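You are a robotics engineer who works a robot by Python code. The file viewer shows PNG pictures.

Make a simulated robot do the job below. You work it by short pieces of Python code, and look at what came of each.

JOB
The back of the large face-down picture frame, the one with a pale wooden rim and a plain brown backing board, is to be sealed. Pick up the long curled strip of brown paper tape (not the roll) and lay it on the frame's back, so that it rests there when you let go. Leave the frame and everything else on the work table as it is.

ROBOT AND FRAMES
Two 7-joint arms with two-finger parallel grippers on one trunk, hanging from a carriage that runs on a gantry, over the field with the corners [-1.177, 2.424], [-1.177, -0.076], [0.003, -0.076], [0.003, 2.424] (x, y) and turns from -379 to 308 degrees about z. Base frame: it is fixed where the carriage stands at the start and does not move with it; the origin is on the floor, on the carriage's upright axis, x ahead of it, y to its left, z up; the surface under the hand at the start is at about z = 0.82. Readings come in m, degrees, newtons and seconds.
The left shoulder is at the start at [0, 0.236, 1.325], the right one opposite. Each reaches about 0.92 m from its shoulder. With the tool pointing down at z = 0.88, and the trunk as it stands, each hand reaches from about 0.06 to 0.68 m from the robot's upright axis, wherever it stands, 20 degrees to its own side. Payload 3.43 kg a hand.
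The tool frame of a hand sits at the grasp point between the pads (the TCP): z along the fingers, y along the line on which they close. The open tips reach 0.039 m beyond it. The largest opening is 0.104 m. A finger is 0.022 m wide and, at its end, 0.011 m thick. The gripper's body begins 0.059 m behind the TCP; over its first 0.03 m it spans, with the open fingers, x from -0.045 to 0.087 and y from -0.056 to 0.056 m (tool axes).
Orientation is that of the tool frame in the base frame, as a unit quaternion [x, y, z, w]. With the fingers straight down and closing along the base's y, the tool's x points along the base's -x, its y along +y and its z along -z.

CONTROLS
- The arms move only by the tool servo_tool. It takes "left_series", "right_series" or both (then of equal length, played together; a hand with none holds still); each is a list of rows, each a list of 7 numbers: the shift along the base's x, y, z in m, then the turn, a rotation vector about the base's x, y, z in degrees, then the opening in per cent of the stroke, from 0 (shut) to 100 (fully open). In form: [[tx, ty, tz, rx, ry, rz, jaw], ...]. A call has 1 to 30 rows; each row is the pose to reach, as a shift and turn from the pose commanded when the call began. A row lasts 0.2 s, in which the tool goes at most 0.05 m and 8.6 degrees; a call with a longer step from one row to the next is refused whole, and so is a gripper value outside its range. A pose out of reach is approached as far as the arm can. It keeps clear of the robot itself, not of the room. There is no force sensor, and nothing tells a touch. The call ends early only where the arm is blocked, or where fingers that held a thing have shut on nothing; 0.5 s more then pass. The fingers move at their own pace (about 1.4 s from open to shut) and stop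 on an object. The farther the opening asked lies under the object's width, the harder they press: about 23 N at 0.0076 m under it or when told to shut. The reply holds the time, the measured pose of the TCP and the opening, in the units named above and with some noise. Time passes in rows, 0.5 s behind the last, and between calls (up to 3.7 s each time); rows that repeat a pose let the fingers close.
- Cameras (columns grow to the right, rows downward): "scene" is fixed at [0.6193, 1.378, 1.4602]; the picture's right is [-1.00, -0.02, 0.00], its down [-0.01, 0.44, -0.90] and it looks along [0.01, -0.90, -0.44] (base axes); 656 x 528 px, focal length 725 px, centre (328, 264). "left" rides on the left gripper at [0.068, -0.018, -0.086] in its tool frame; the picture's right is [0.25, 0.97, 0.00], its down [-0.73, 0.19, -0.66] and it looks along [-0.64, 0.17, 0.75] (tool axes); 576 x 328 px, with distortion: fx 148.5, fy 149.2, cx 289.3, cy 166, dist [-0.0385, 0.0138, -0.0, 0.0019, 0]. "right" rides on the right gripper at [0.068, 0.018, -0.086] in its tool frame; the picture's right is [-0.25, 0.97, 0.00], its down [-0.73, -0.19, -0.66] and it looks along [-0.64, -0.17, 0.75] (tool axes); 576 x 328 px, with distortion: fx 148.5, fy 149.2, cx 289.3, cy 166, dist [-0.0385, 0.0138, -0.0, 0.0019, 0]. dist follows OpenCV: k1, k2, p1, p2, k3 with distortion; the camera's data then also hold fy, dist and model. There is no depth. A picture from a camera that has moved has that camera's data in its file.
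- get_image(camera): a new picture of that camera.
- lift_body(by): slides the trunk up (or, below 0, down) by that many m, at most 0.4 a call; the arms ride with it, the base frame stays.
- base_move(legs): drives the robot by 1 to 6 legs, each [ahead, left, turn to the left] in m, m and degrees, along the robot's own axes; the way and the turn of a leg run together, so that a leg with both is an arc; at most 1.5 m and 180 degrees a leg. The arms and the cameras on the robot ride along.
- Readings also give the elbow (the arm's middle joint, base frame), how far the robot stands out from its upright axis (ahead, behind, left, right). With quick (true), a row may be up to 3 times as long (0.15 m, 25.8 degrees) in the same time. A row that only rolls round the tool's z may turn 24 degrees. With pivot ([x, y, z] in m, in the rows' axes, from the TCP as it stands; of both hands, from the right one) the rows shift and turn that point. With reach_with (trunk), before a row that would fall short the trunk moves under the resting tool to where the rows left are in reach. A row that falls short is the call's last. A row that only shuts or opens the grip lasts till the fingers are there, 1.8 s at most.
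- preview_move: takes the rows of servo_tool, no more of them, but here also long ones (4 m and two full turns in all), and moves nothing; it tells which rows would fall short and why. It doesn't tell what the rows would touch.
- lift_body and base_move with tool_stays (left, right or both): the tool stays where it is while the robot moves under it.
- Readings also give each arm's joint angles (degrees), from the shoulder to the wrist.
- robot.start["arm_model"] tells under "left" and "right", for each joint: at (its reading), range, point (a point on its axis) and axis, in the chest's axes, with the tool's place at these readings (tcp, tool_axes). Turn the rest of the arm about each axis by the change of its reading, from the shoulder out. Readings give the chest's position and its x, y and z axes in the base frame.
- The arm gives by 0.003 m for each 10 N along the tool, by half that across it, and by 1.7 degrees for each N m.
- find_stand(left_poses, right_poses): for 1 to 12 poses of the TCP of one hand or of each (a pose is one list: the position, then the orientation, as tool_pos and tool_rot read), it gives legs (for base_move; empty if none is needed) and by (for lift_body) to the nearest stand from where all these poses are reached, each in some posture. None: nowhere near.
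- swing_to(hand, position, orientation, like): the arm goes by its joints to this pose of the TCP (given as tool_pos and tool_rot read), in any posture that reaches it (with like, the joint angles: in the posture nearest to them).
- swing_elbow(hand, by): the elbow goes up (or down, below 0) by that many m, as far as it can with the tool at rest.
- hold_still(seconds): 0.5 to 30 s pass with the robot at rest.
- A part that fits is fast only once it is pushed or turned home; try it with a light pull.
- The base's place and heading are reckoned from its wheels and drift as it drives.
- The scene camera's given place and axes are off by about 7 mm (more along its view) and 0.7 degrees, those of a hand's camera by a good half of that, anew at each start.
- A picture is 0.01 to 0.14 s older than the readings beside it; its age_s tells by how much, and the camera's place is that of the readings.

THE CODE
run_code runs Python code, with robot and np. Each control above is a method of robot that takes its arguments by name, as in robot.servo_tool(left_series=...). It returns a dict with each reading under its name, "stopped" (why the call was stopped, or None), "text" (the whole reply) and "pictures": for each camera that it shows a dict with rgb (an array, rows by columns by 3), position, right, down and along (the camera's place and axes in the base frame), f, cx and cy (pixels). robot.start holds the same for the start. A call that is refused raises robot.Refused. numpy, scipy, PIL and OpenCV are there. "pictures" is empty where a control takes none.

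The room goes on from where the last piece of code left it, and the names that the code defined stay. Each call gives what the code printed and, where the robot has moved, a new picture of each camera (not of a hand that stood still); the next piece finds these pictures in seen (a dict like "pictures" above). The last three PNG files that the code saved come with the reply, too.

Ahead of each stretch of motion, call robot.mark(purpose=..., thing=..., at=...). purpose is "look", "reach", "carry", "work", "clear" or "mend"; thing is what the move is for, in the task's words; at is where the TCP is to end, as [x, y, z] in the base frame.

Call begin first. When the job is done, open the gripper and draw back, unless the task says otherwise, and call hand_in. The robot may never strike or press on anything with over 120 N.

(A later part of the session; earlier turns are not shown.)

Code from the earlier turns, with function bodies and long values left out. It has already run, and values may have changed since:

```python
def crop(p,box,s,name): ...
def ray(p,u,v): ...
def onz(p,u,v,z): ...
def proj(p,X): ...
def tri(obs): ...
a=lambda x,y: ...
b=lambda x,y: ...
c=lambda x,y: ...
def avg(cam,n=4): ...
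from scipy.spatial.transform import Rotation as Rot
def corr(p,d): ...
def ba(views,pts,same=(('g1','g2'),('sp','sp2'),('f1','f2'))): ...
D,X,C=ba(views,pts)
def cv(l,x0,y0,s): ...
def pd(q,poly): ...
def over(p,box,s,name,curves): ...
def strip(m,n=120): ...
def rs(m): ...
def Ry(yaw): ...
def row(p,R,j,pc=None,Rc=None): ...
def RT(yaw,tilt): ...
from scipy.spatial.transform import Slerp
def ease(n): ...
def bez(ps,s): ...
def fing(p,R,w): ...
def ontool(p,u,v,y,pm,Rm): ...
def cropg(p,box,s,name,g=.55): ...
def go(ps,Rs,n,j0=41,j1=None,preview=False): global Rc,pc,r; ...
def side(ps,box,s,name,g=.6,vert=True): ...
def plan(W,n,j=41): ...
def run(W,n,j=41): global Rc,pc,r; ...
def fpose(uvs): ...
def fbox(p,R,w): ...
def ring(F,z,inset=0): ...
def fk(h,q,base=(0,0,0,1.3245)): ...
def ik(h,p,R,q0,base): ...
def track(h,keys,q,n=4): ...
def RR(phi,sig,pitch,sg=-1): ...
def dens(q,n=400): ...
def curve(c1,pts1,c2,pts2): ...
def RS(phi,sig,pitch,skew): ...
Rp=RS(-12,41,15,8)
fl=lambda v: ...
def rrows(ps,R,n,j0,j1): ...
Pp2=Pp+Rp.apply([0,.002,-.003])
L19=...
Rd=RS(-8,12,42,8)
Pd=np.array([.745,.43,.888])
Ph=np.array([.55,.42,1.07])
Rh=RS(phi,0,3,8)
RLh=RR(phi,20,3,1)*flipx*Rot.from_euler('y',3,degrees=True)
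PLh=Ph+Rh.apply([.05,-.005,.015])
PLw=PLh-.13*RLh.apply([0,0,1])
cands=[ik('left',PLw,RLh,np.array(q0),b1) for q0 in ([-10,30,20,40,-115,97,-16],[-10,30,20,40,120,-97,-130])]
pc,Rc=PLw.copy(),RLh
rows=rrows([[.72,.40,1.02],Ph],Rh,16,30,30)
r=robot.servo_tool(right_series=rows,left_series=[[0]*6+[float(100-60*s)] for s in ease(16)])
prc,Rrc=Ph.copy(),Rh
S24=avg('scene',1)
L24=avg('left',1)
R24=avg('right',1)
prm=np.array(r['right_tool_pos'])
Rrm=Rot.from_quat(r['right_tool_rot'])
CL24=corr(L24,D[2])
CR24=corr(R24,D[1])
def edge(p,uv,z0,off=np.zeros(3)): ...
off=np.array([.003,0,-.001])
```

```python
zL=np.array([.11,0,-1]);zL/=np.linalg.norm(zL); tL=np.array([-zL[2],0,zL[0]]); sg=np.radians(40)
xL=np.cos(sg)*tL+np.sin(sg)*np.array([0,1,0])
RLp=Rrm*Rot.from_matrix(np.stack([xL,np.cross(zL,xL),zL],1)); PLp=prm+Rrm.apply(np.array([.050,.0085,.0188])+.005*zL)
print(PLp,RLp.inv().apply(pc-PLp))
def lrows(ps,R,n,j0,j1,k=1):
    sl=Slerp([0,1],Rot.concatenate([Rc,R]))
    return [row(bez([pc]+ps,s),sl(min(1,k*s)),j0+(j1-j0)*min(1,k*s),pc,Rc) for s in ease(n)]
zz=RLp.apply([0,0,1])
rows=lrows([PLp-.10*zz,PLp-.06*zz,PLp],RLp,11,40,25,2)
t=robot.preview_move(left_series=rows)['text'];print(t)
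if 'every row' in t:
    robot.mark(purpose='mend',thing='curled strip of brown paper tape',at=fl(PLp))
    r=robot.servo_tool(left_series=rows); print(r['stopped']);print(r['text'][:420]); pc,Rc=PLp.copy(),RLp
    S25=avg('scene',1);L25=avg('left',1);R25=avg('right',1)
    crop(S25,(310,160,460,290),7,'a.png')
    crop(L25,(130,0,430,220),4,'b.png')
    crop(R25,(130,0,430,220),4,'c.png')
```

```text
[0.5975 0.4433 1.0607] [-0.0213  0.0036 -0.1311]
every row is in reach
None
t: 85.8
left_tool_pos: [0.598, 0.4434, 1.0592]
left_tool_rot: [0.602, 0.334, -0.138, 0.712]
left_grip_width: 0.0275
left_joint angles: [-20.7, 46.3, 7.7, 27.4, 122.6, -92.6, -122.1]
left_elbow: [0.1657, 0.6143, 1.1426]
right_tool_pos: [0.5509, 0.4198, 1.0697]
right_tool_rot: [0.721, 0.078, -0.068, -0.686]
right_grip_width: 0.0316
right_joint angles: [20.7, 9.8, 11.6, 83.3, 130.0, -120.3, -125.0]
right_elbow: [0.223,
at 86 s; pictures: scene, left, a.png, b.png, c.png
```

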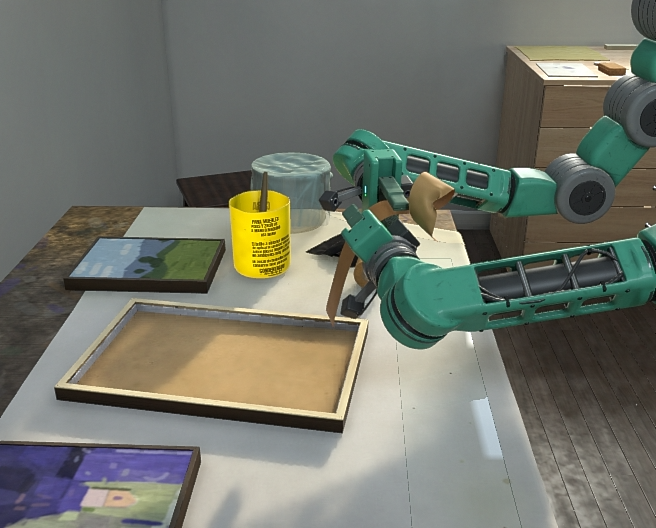

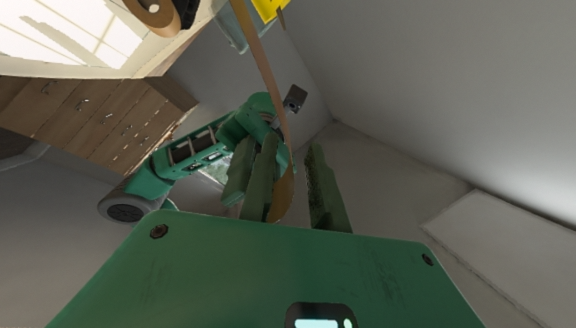

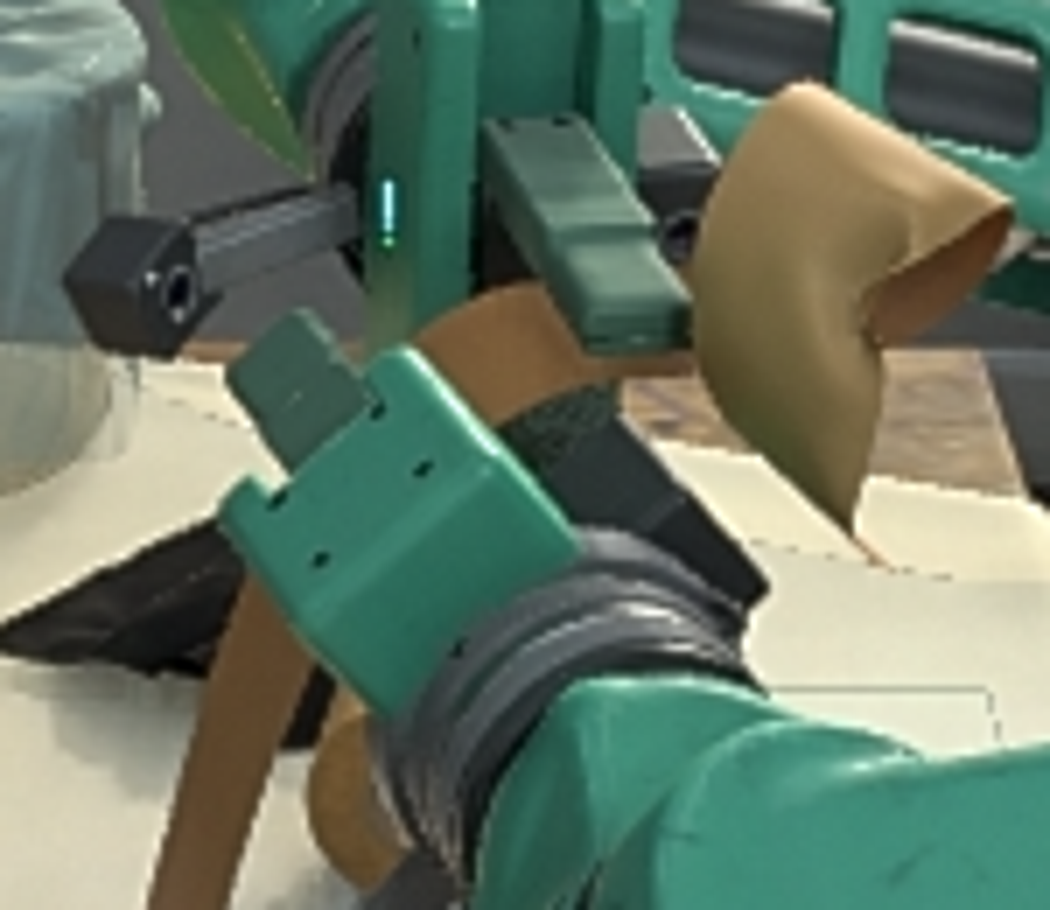

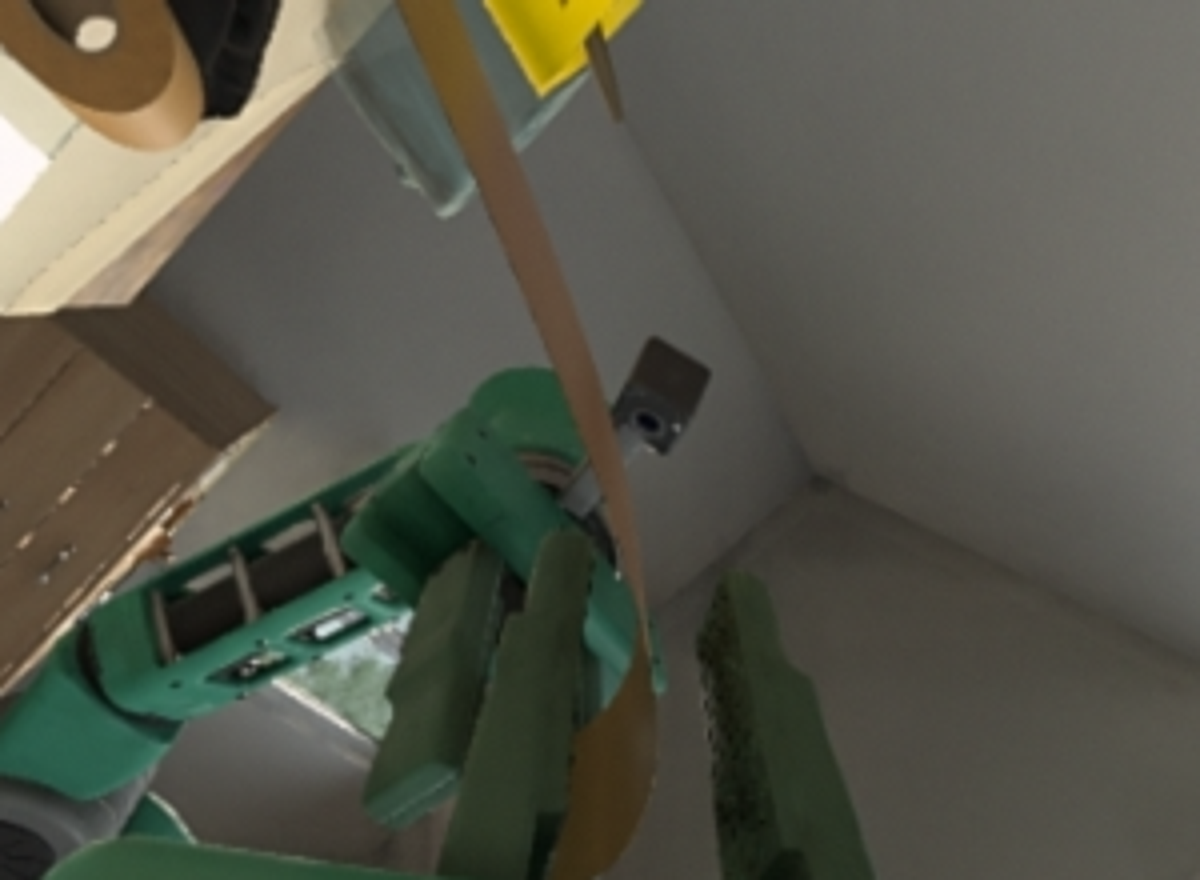

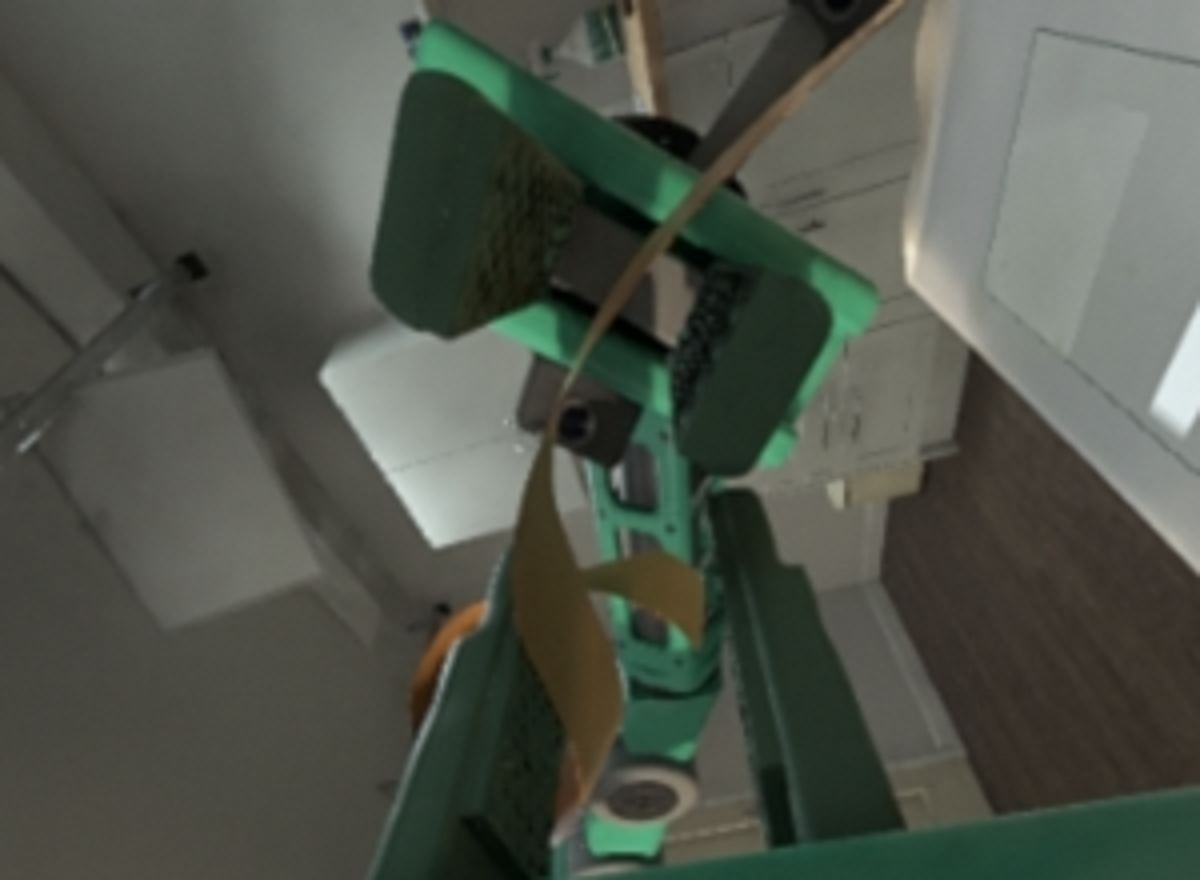

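```python
Ps=prc+Rrc.apply([-.006,-.010,.019])
rr=rrows([Ps],Rrc,7,30,30)
robot.mark(purpose='mend',thing='curled strip of brown paper tape',at=fl(Ps))
r=robot.servo_tool(left_series=[[0]*7]*8,right_series=[[0]*6+[30]]+rr) if False else robot.servo_tool(left_series=[[0]*7])
print(r['left_grip_width'])
L26a=avg('left',1)
r=robot.servo_tool(right_series=rr); print(r['stopped']);print(r['text'][:420]); prc=Ps.copy()
S26=avg('scene',1);L26=avg('left',1);R26=avg('right',1)
crop(S26,(310,160,460,290),7,'a.png')
cropg(L26,(200,100,360,230),7,'b.png',.7)
cropg(R26,(130,0,430,220),4,'c.png',.75)
```

```text
0.0017
None
t: 89.4
left_tool_pos: [0.5974, 0.4426, 1.0616]
left_tool_rot: [0.603, 0.332, -0.138, 0.712]
left_grip_width: 0.0017
left_joint angles: [-20.7, 46.1, 7.9, 27.6, 122.7, -92.9, -121.8]
left_elbow: [0.167, 0.6173, 1.1402]
right_tool_pos: [0.541, 0.437, 1.0797]
right_tool_rot: [0.721, 0.078, -0.068, -0.686]
right_grip_width: 0.0313
right_joint angles: [18.6, 8.2, 12.4, 85.6, 127.9, -117.3, -125.0]
right_elbow: [0.2147, 0
at 90 s; pictures: scene, right, left, a.png, b.png, c.png
```

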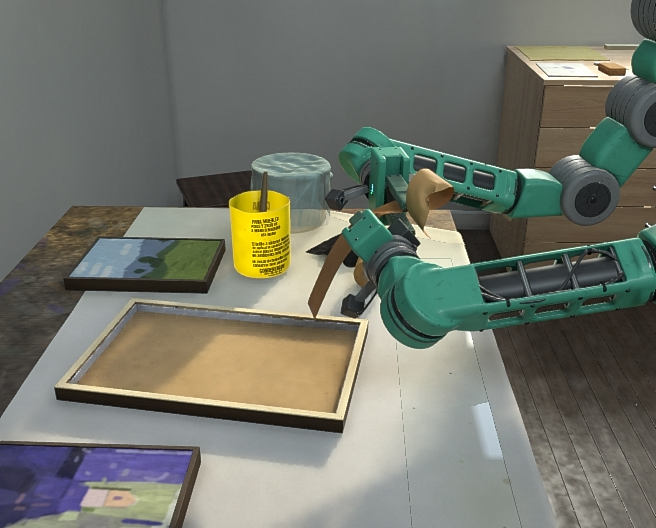

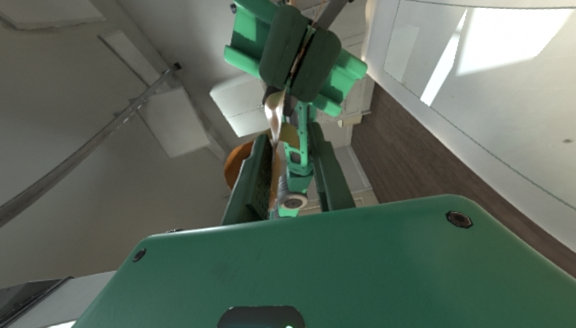

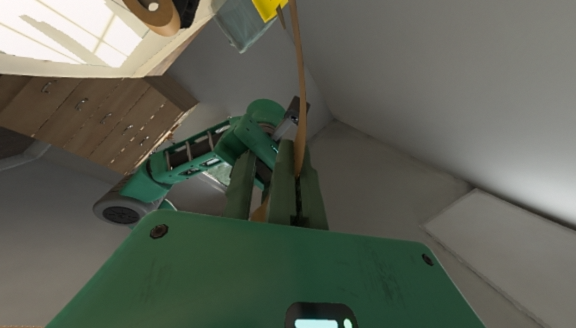

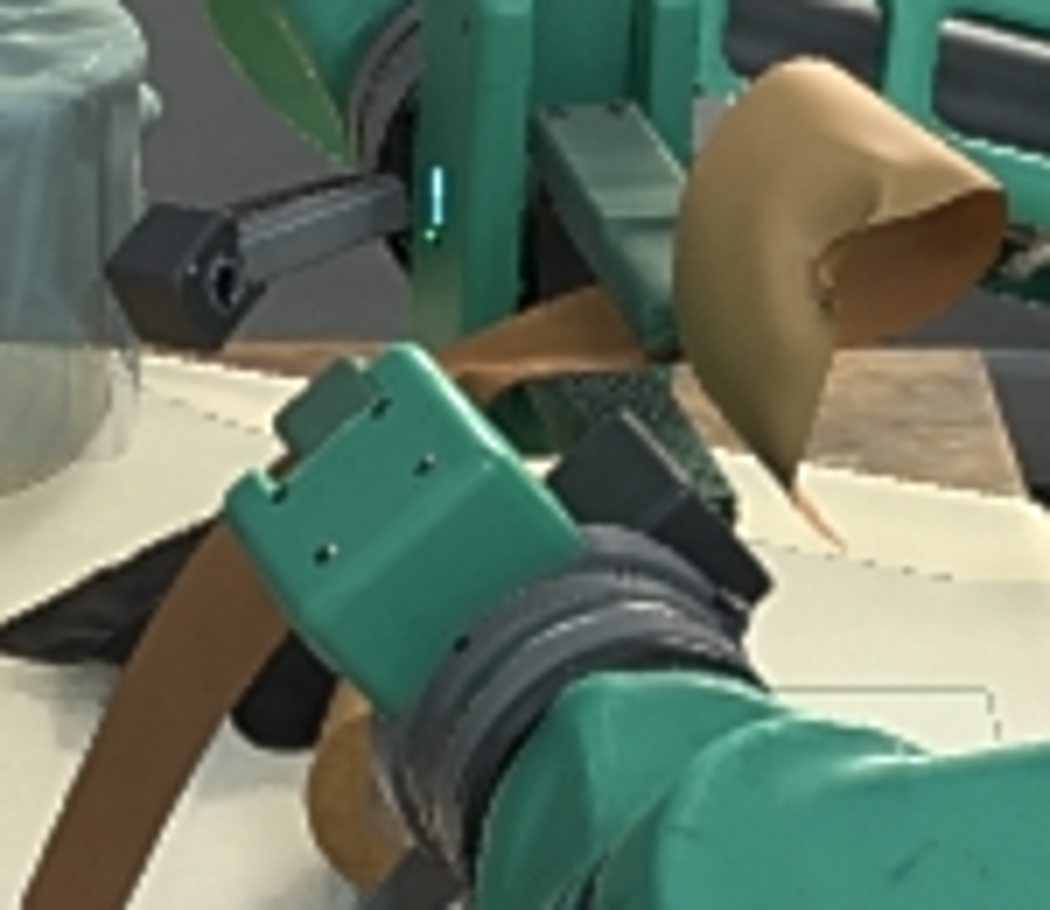

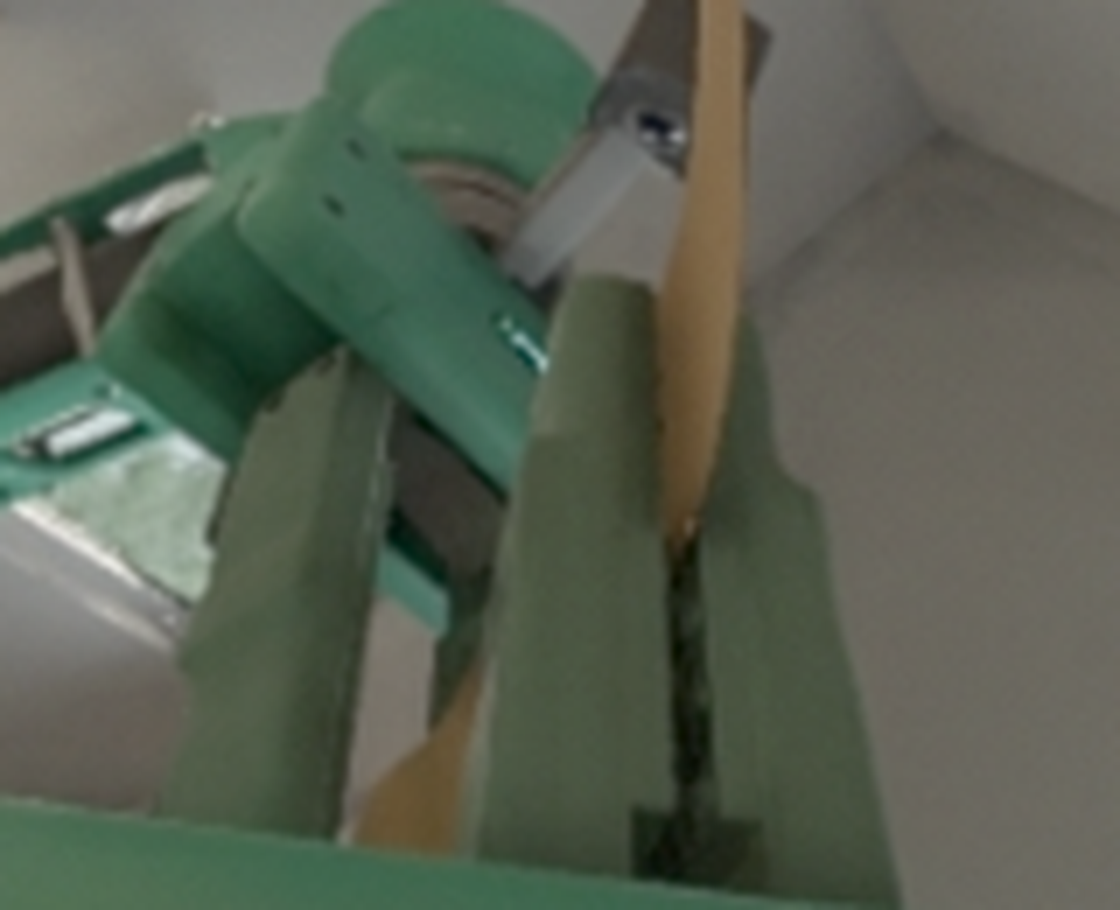

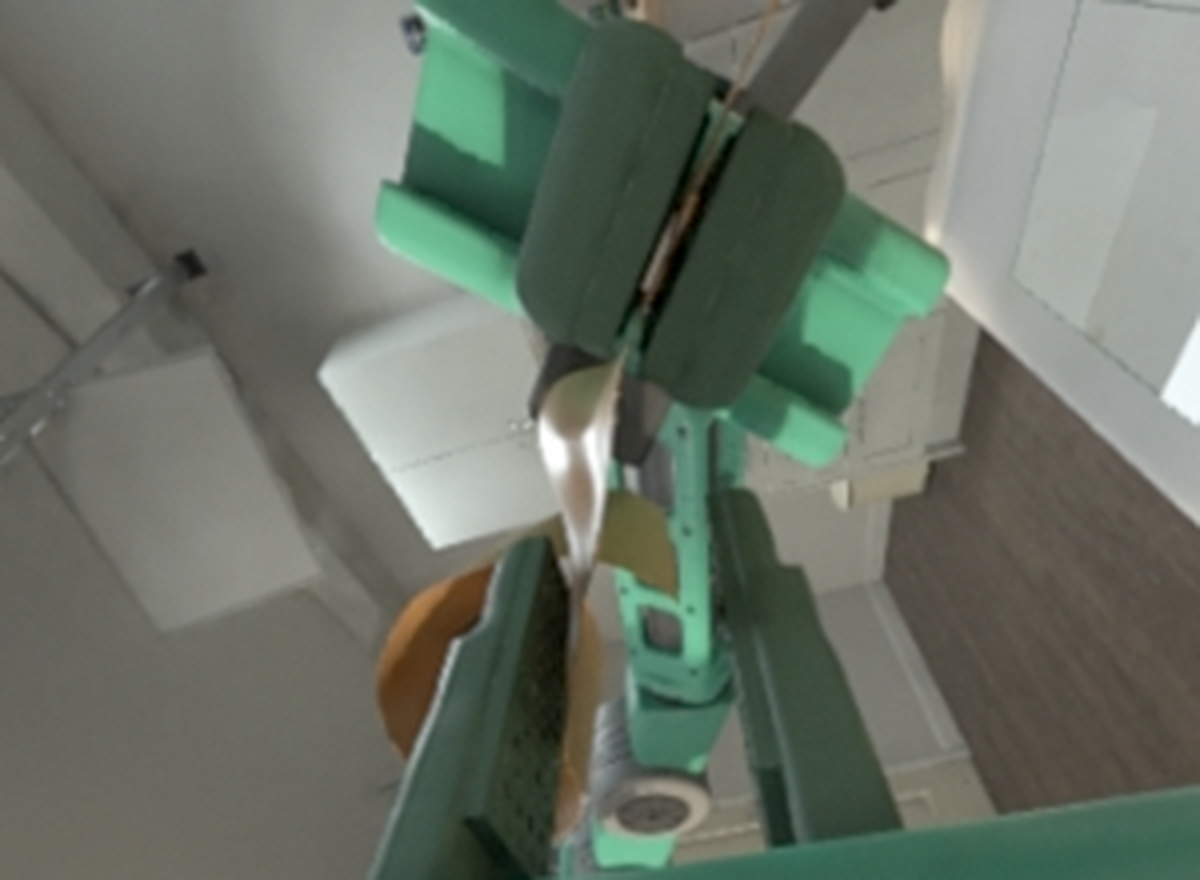

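```python
S27=avg('scene',3);L27=avg('left',3);R27=avg('right',4)
pm=np.array(r['left_tool_pos']);Rm=Rot.from_quat(r['left_tool_rot'])
prm=np.array(r['right_tool_pos']);Rrm=Rot.from_quat(r['right_tool_rot'])
side([L26a,L27],(265,110,335,230),8,'a.png',.6,vert=False)
cropg(R27,(235,80,325,215),9,'b.png',.6)
cropg(S27,(360,180,430,240),16,'c.png',.7)
def onx(p,uv,x,pm,Rm):
    o,d=ray(p,*uv);o=Rm.inv().apply(o-pm);d=Rm.inv().apply(d); return o+d*(x-o[0])/d[0]
for uv in cv([(650,287),(685,550),(690,812)],200,100,7): print(onx(corr(L27,D[2]),uv,.011,pm,Rm),onx(corr(L27,D[2]),uv,.004,pm,Rm))
print('left tip in right frame',Rrm.inv().apply(pm+Rm.apply([[0,0,.029],[0,0,-.035]])-prm))
```

```text
[ 0.011  -0.0029  0.0144] [ 0.004  -0.0007  0.0264]
[ 0.011  -0.0006 -0.027 ] [ 0.004   0.0018 -0.0198]
[ 0.011  -0.0015 -0.0518] [ 0.004   0.0009 -0.0475]
left tip in right frame [[ 0.0592  0.0189 -0.034 ]
 [ 0.0525  0.0189  0.0296]]
at 90 s; pictures: a.png, b.png, c.png
```

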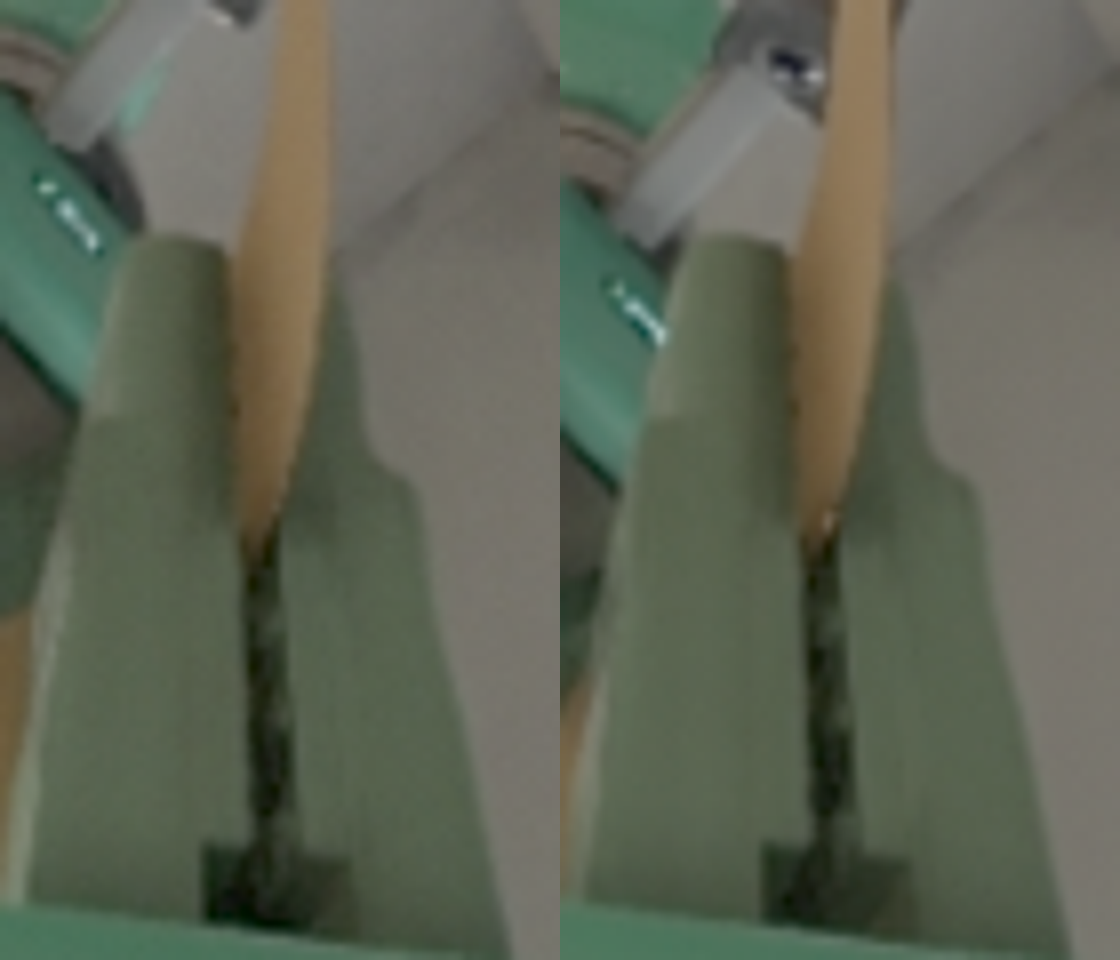

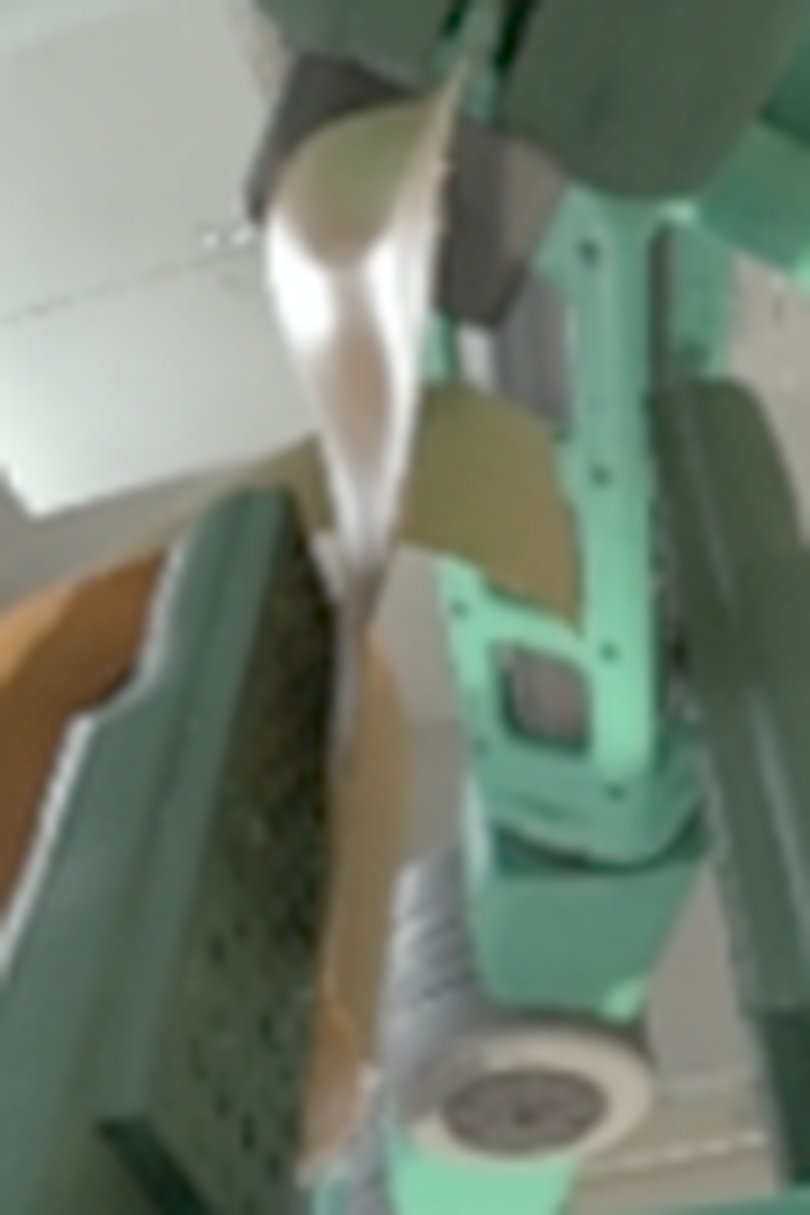

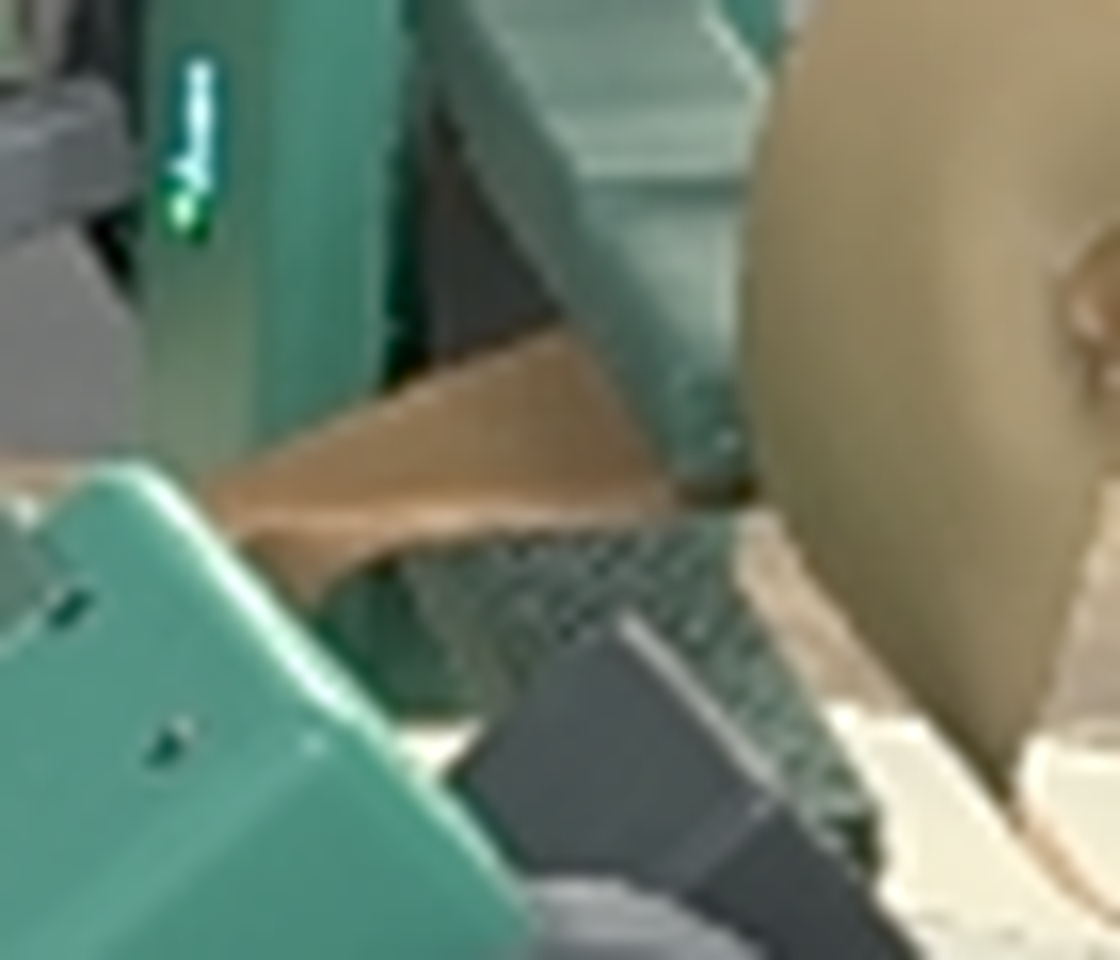

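```python
print('shut tip (scene)',ontool(C['S'],40+850/4,220+467/4,-.0117,Pd,Rd)[0],'A',ontool(C['S'],40+855/4,220+380/4,0,Pd,Rd)[0],'B',ontool(C['S'],40+855/4,220+497/4,0,Pd,Rd)[0])
CL19=corr(L19,D[2])
for n,uv in dict(rear=(650,228),A=(718,235),tip=(810,238),B=(832,245)).items(): print(n,onx(CL19,(uv[0]/3,uv[1]/3),-.011,Pp2,Rp))
```

```text
shut tip (scene) [ 0.0124 -0.0117  0.0242] A [ 0.0215 -0.     -0.0136] B [0.0135 0.     0.0326]
rear [-0.011  -0.0015 -0.0472]
A [-0.011  -0.0018 -0.0199]
tip [-0.011   0.0005  0.0207]
B [-0.011  -0.0014  0.0313]
at 90 s; pictures: none, as the robot has not moved
```

```python
Ps=prc+Rrc.apply([-.011,-.004,.011])
rr=rrows([Ps],Rrc,6,30,30)
t=robot.preview_move(right_series=rr)['text'];print(t)
if 'every row' in t:
    robot.mark(purpose='mend',thing='curled strip of brown paper tape',at=fl(Ps))
    r=robot.servo_tool(right_series=rr); print(r['stopped']);print(r['text'][:420]); prc=Ps.copy()
    S28=avg('scene',2);L28=avg('left',1);R28=avg('right',2)
    crop(S28,(320,160,470,290),7,'a.png')
    cropg(L28,(200,100,360,230),7,'b.png',.7)
    cropg(R28,(130,0,430,220),4,'c.png',.75)
```

```text
every row is in reach
None
t: 91.4
left_tool_pos: [0.5973, 0.4427, 1.0617]
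left_tool_rot: [0.603, 0.332, -0.138, 0.712]
left_grip_width: 0.0017
left_joint angles: [-20.6, 46.1, 7.9, 27.6, 122.7, -92.9, -121.7]
left_elbow: [0.167, 0.6173, 1.1402]
right_tool_pos: [0.5263, 0.4453, 1.0825]
right_tool_rot: [0.721, 0.077, -0.069, -0.686]
right_grip_width: 0.0313
right_joint angles: [17.3, 5.9, 13.0, 88.3, 126.7, -115.6, -124.9]
right_elbow: [0.2051,
at 92 s; pictures: scene, right, a.png, b.png, c.png
```

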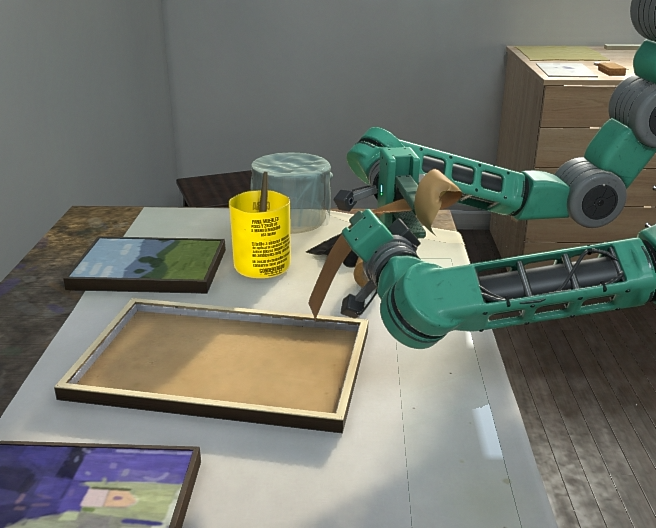

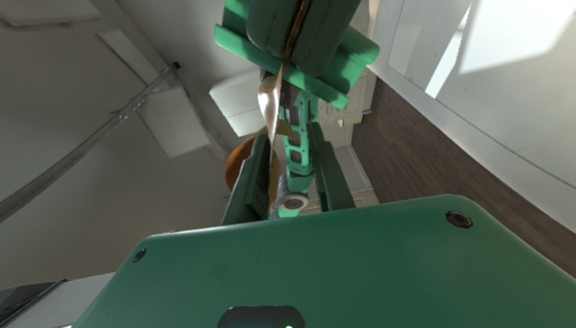

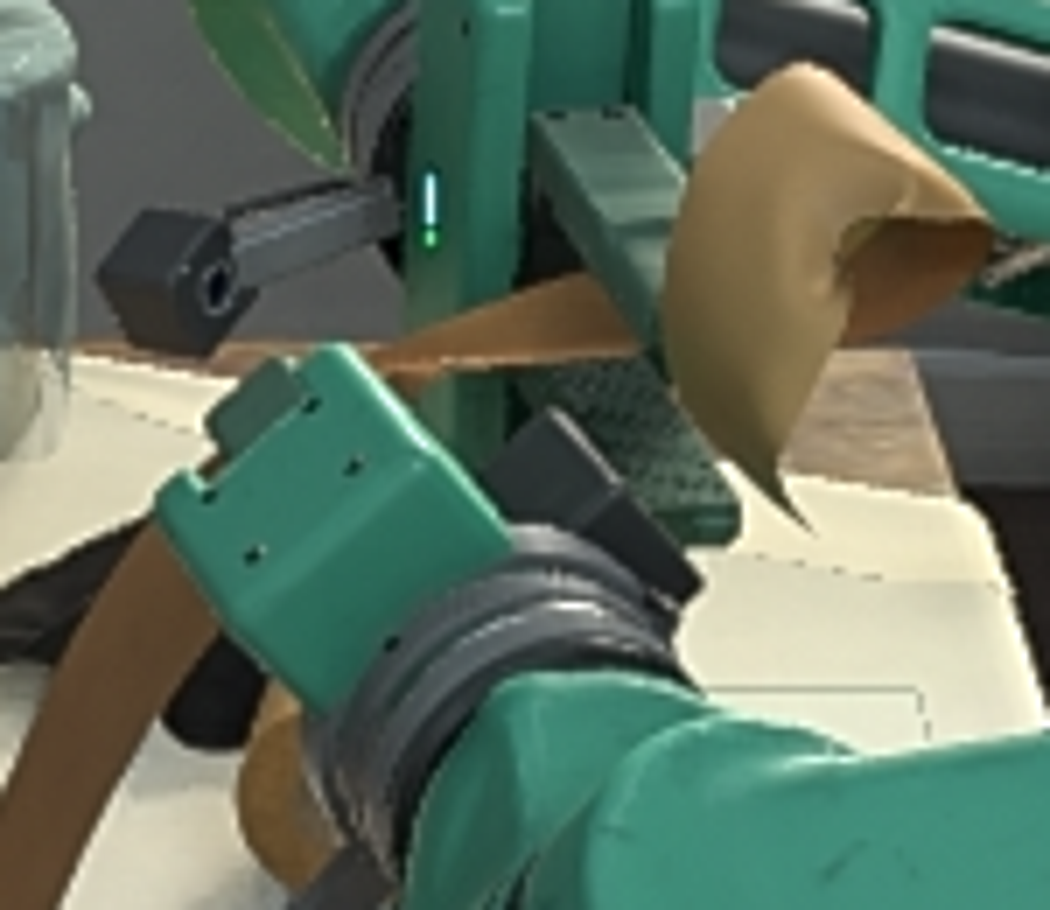

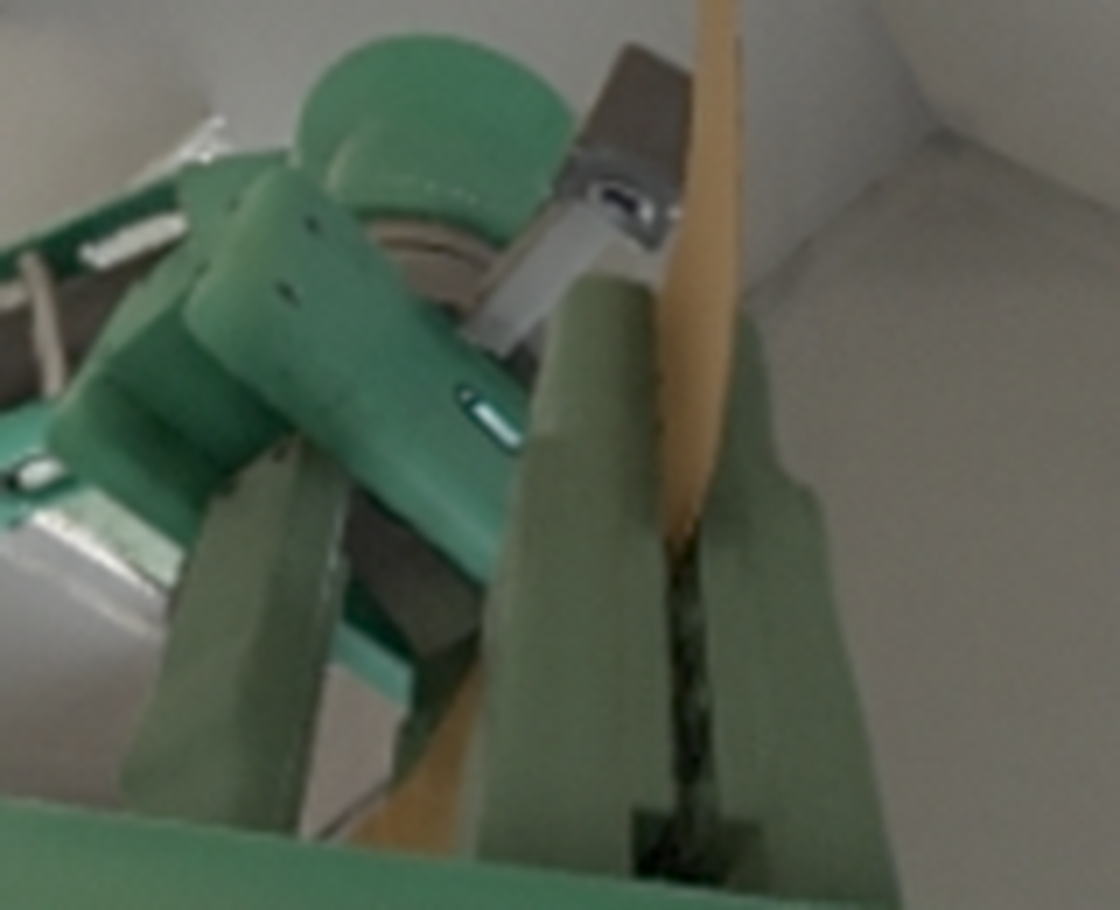

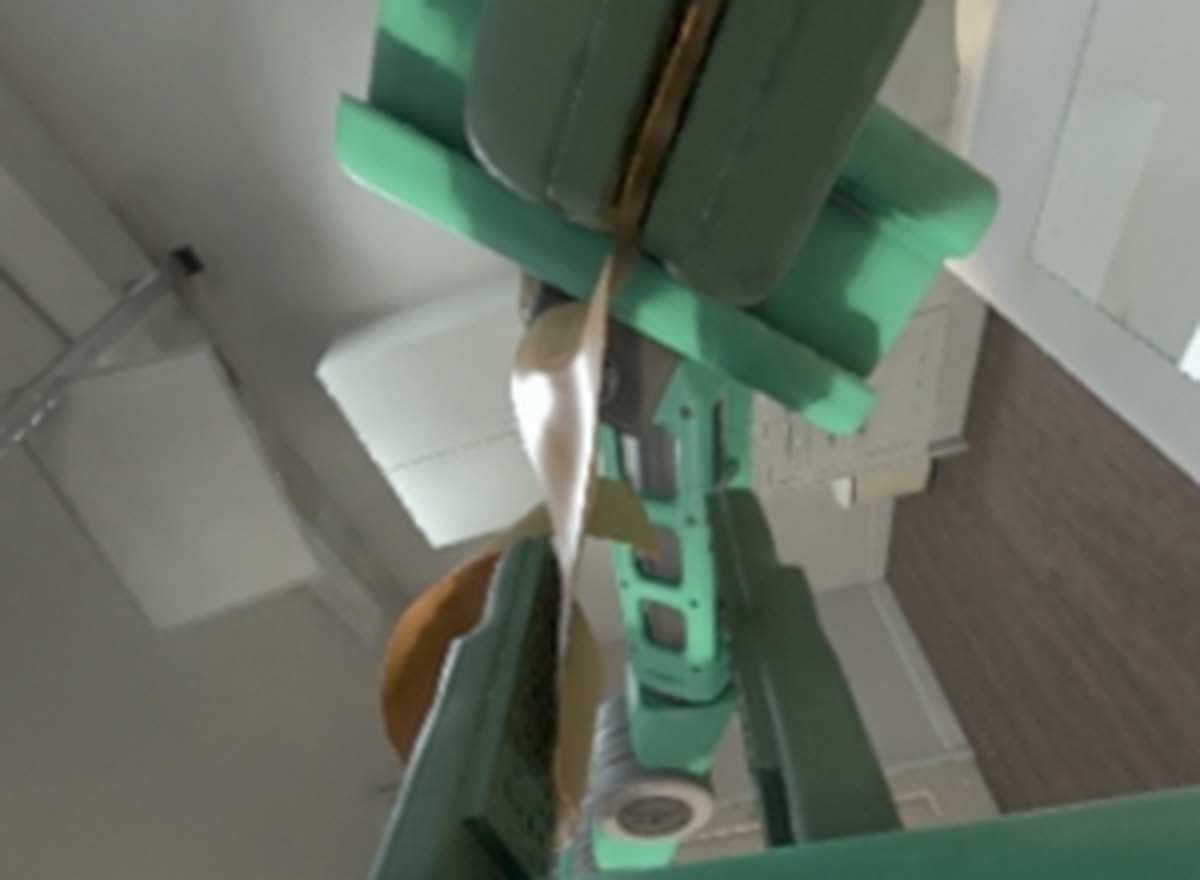

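```python
S29=avg('scene',3);R29=avg('right',4);L29=avg('left',3)
prm=np.array(r['right_tool_pos']);Rrm=Rot.from_quat(r['right_tool_rot'])
CSo=dict(corr(S29,D[0]));CSo['position']=CSo['position']-off
for n,uv in dict(A=(583,272),B=(638,356),tip=(662,378),lowtip=(690,505),lowtip2=(738,500)).items(): print(n,ontool(CSo,320+uv[0]/7,160+uv[1]/7,-.0147 if 'low' not in n else .0157,prm,Rrm)[0])
def fb(p,R,w,zt):
    out=[]
    for sg in (-1,1):
        y0,y1=sg*w/2,sg*(w/2+.011)
        out.append(np.array(p)+R.apply([[.011,y0,zt-.068],[.011,y0,zt],[-.011,y0,zt],[-.011,y0,zt-.068],[-.011,y0,zt],[-.011,y1,zt],[.011,y1,zt],[.011,y0,zt]]))
    return out
over(CSo,(365,160,470,245),11,'a.png',fb(prm,Rrm,.0313,.030))
cropg(S29,(365,160,470,245),11,'b.png',.65)
cropg(R29,(215,95,325,225),9,'c.png',.55)
```

```text
A [ 0.0136 -0.0147 -0.0126]
B [ 0.0135 -0.0147  0.0272]
tip [ 0.0117 -0.0147  0.0374]
lowtip [0.0021 0.0157 0.0316]
lowtip2 [-0.0077  0.0157  0.0308]
at 92 s; pictures: a.png, b.png, c.png
```

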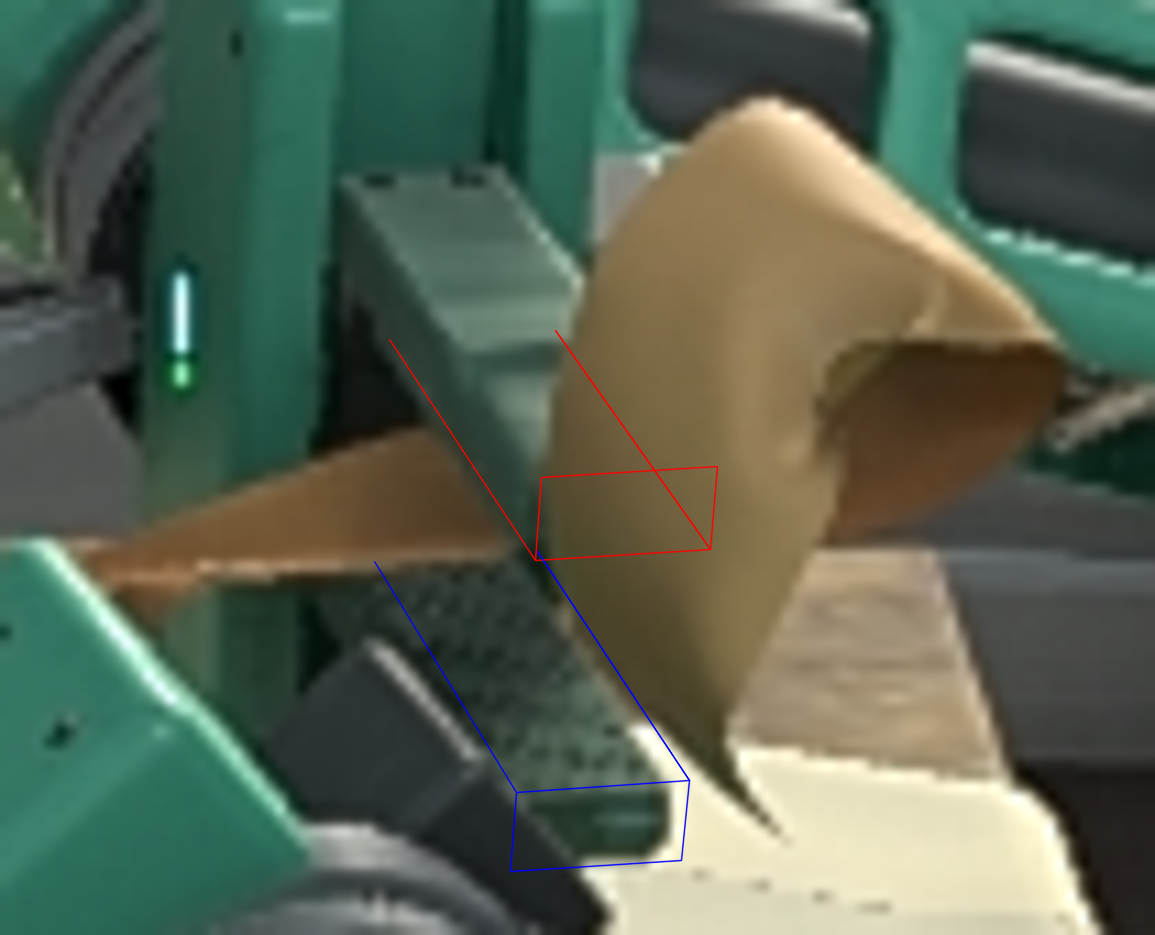

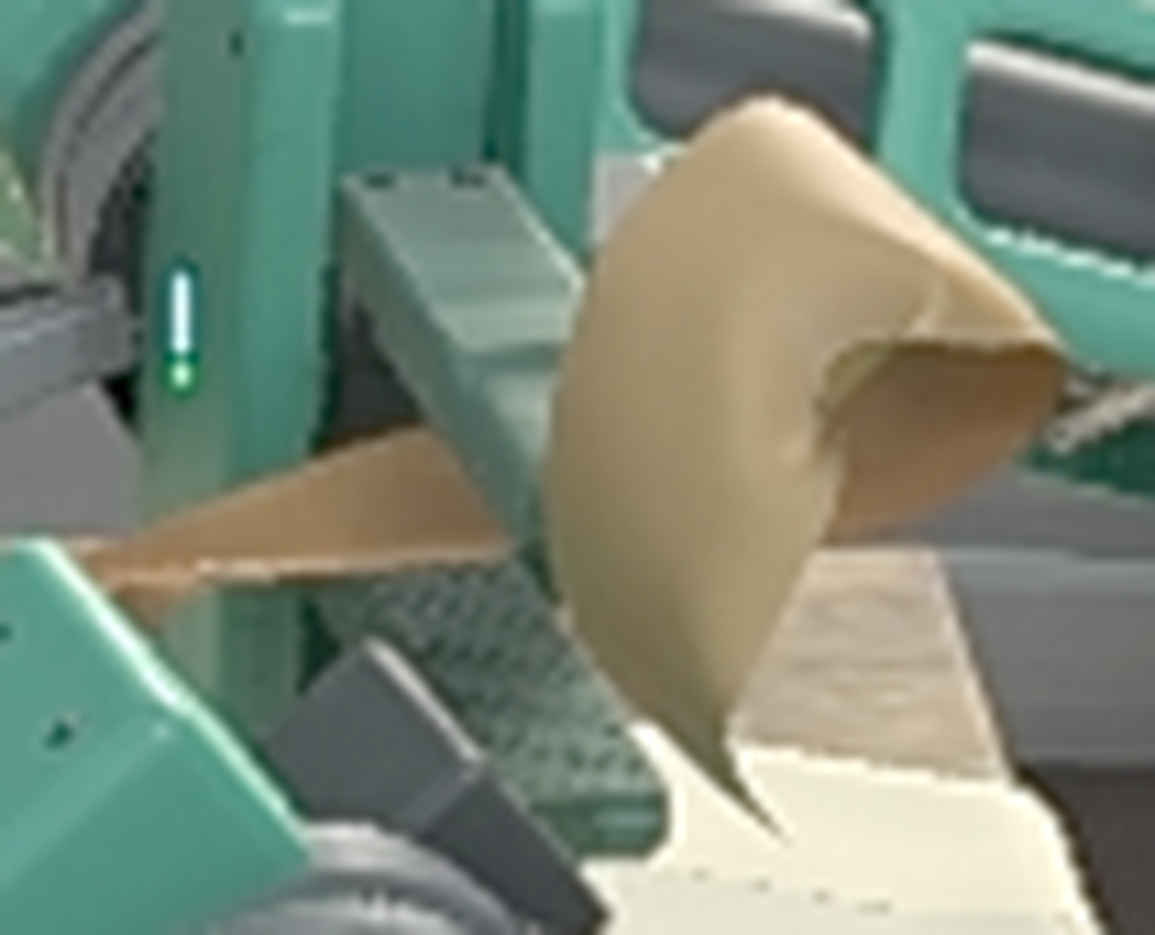

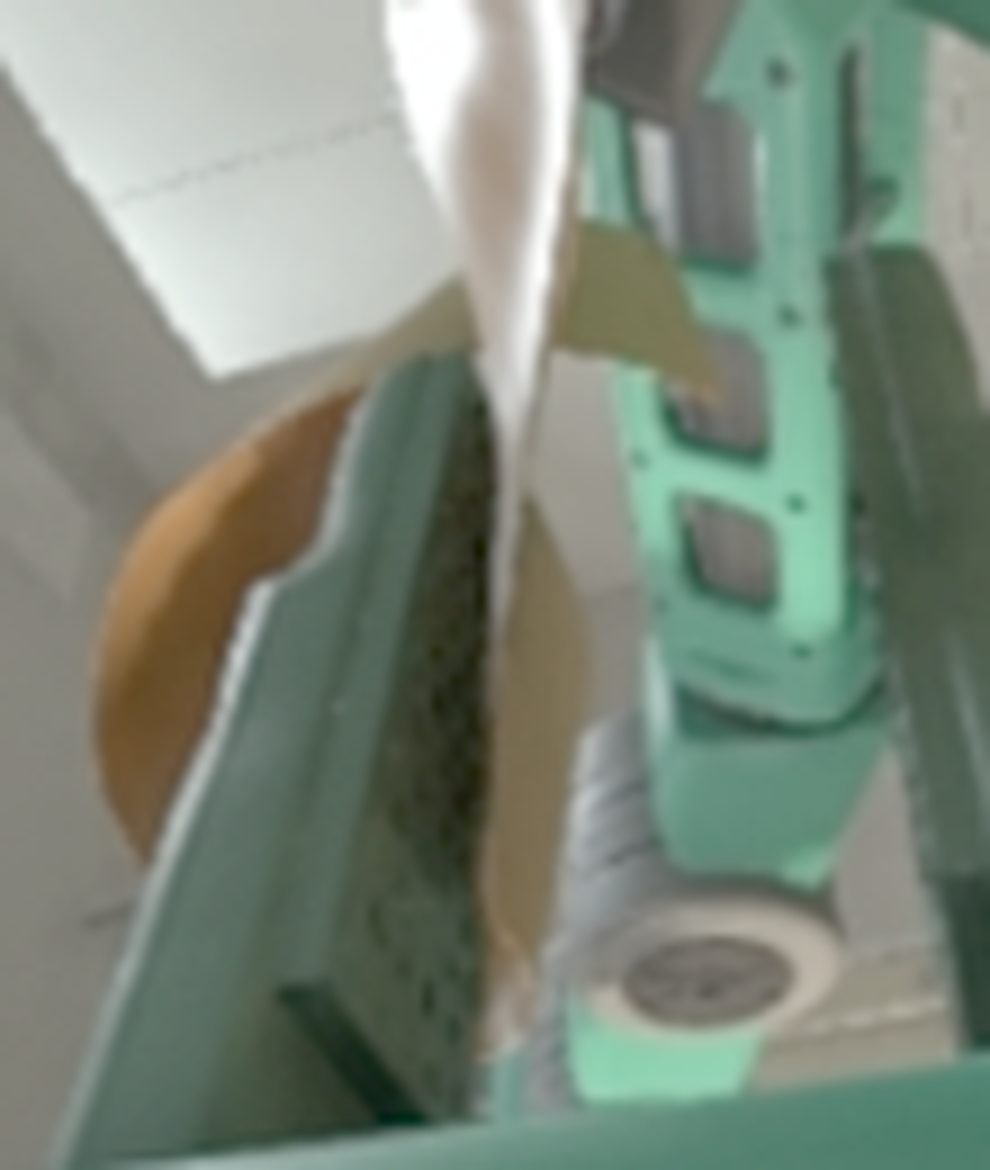

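```python
Ps=prc+Rrc.apply([0,-.028,.002])
rr=rrows([Ps],Rrc,7,30,30)
t=robot.preview_move(right_series=rr)['text'];print(t)
if 'every row' in t:
    robot.mark(purpose='mend',thing='curled strip of brown paper tape',at=fl(Ps))
    r=robot.servo_tool(right_series=rr); print(r['stopped']);print(r['text'][:420]); prc=Ps.copy()
    S30=avg('scene',2);L30=avg('left',1);R30=avg('right',2)
    crop(S30,(320,140,480,280),7,'a.png')
    cropg(L30,(200,100,360,230),7,'b.png',.7)
    cropg(R30,(130,0,430,220),4,'c.png',.75)
```

```text
every row is in reach
None
t: 93.3
left_tool_pos: [0.5976, 0.4424, 1.0617]
left_tool_rot: [0.602, 0.333, -0.137, 0.712]
left_grip_width: 0.0017
left_joint angles: [-20.7, 46.0, 8.0, 27.7, 122.6, -92.7, -121.8]
left_elbow: [0.167, 0.6173, 1.1402]
right_tool_pos: [0.5278, 0.4494, 1.1102]
right_tool_rot: [0.721, 0.078, -0.069, -0.686]
right_grip_width: 0.0313
right_joint angles: [16.9, 6.3, 14.7, 90.0, 126.7, -115.2, -121.2]
right_elbow: [0.2116,
at 93 s; pictures: scene, right, a.png, b.png, c.png
```

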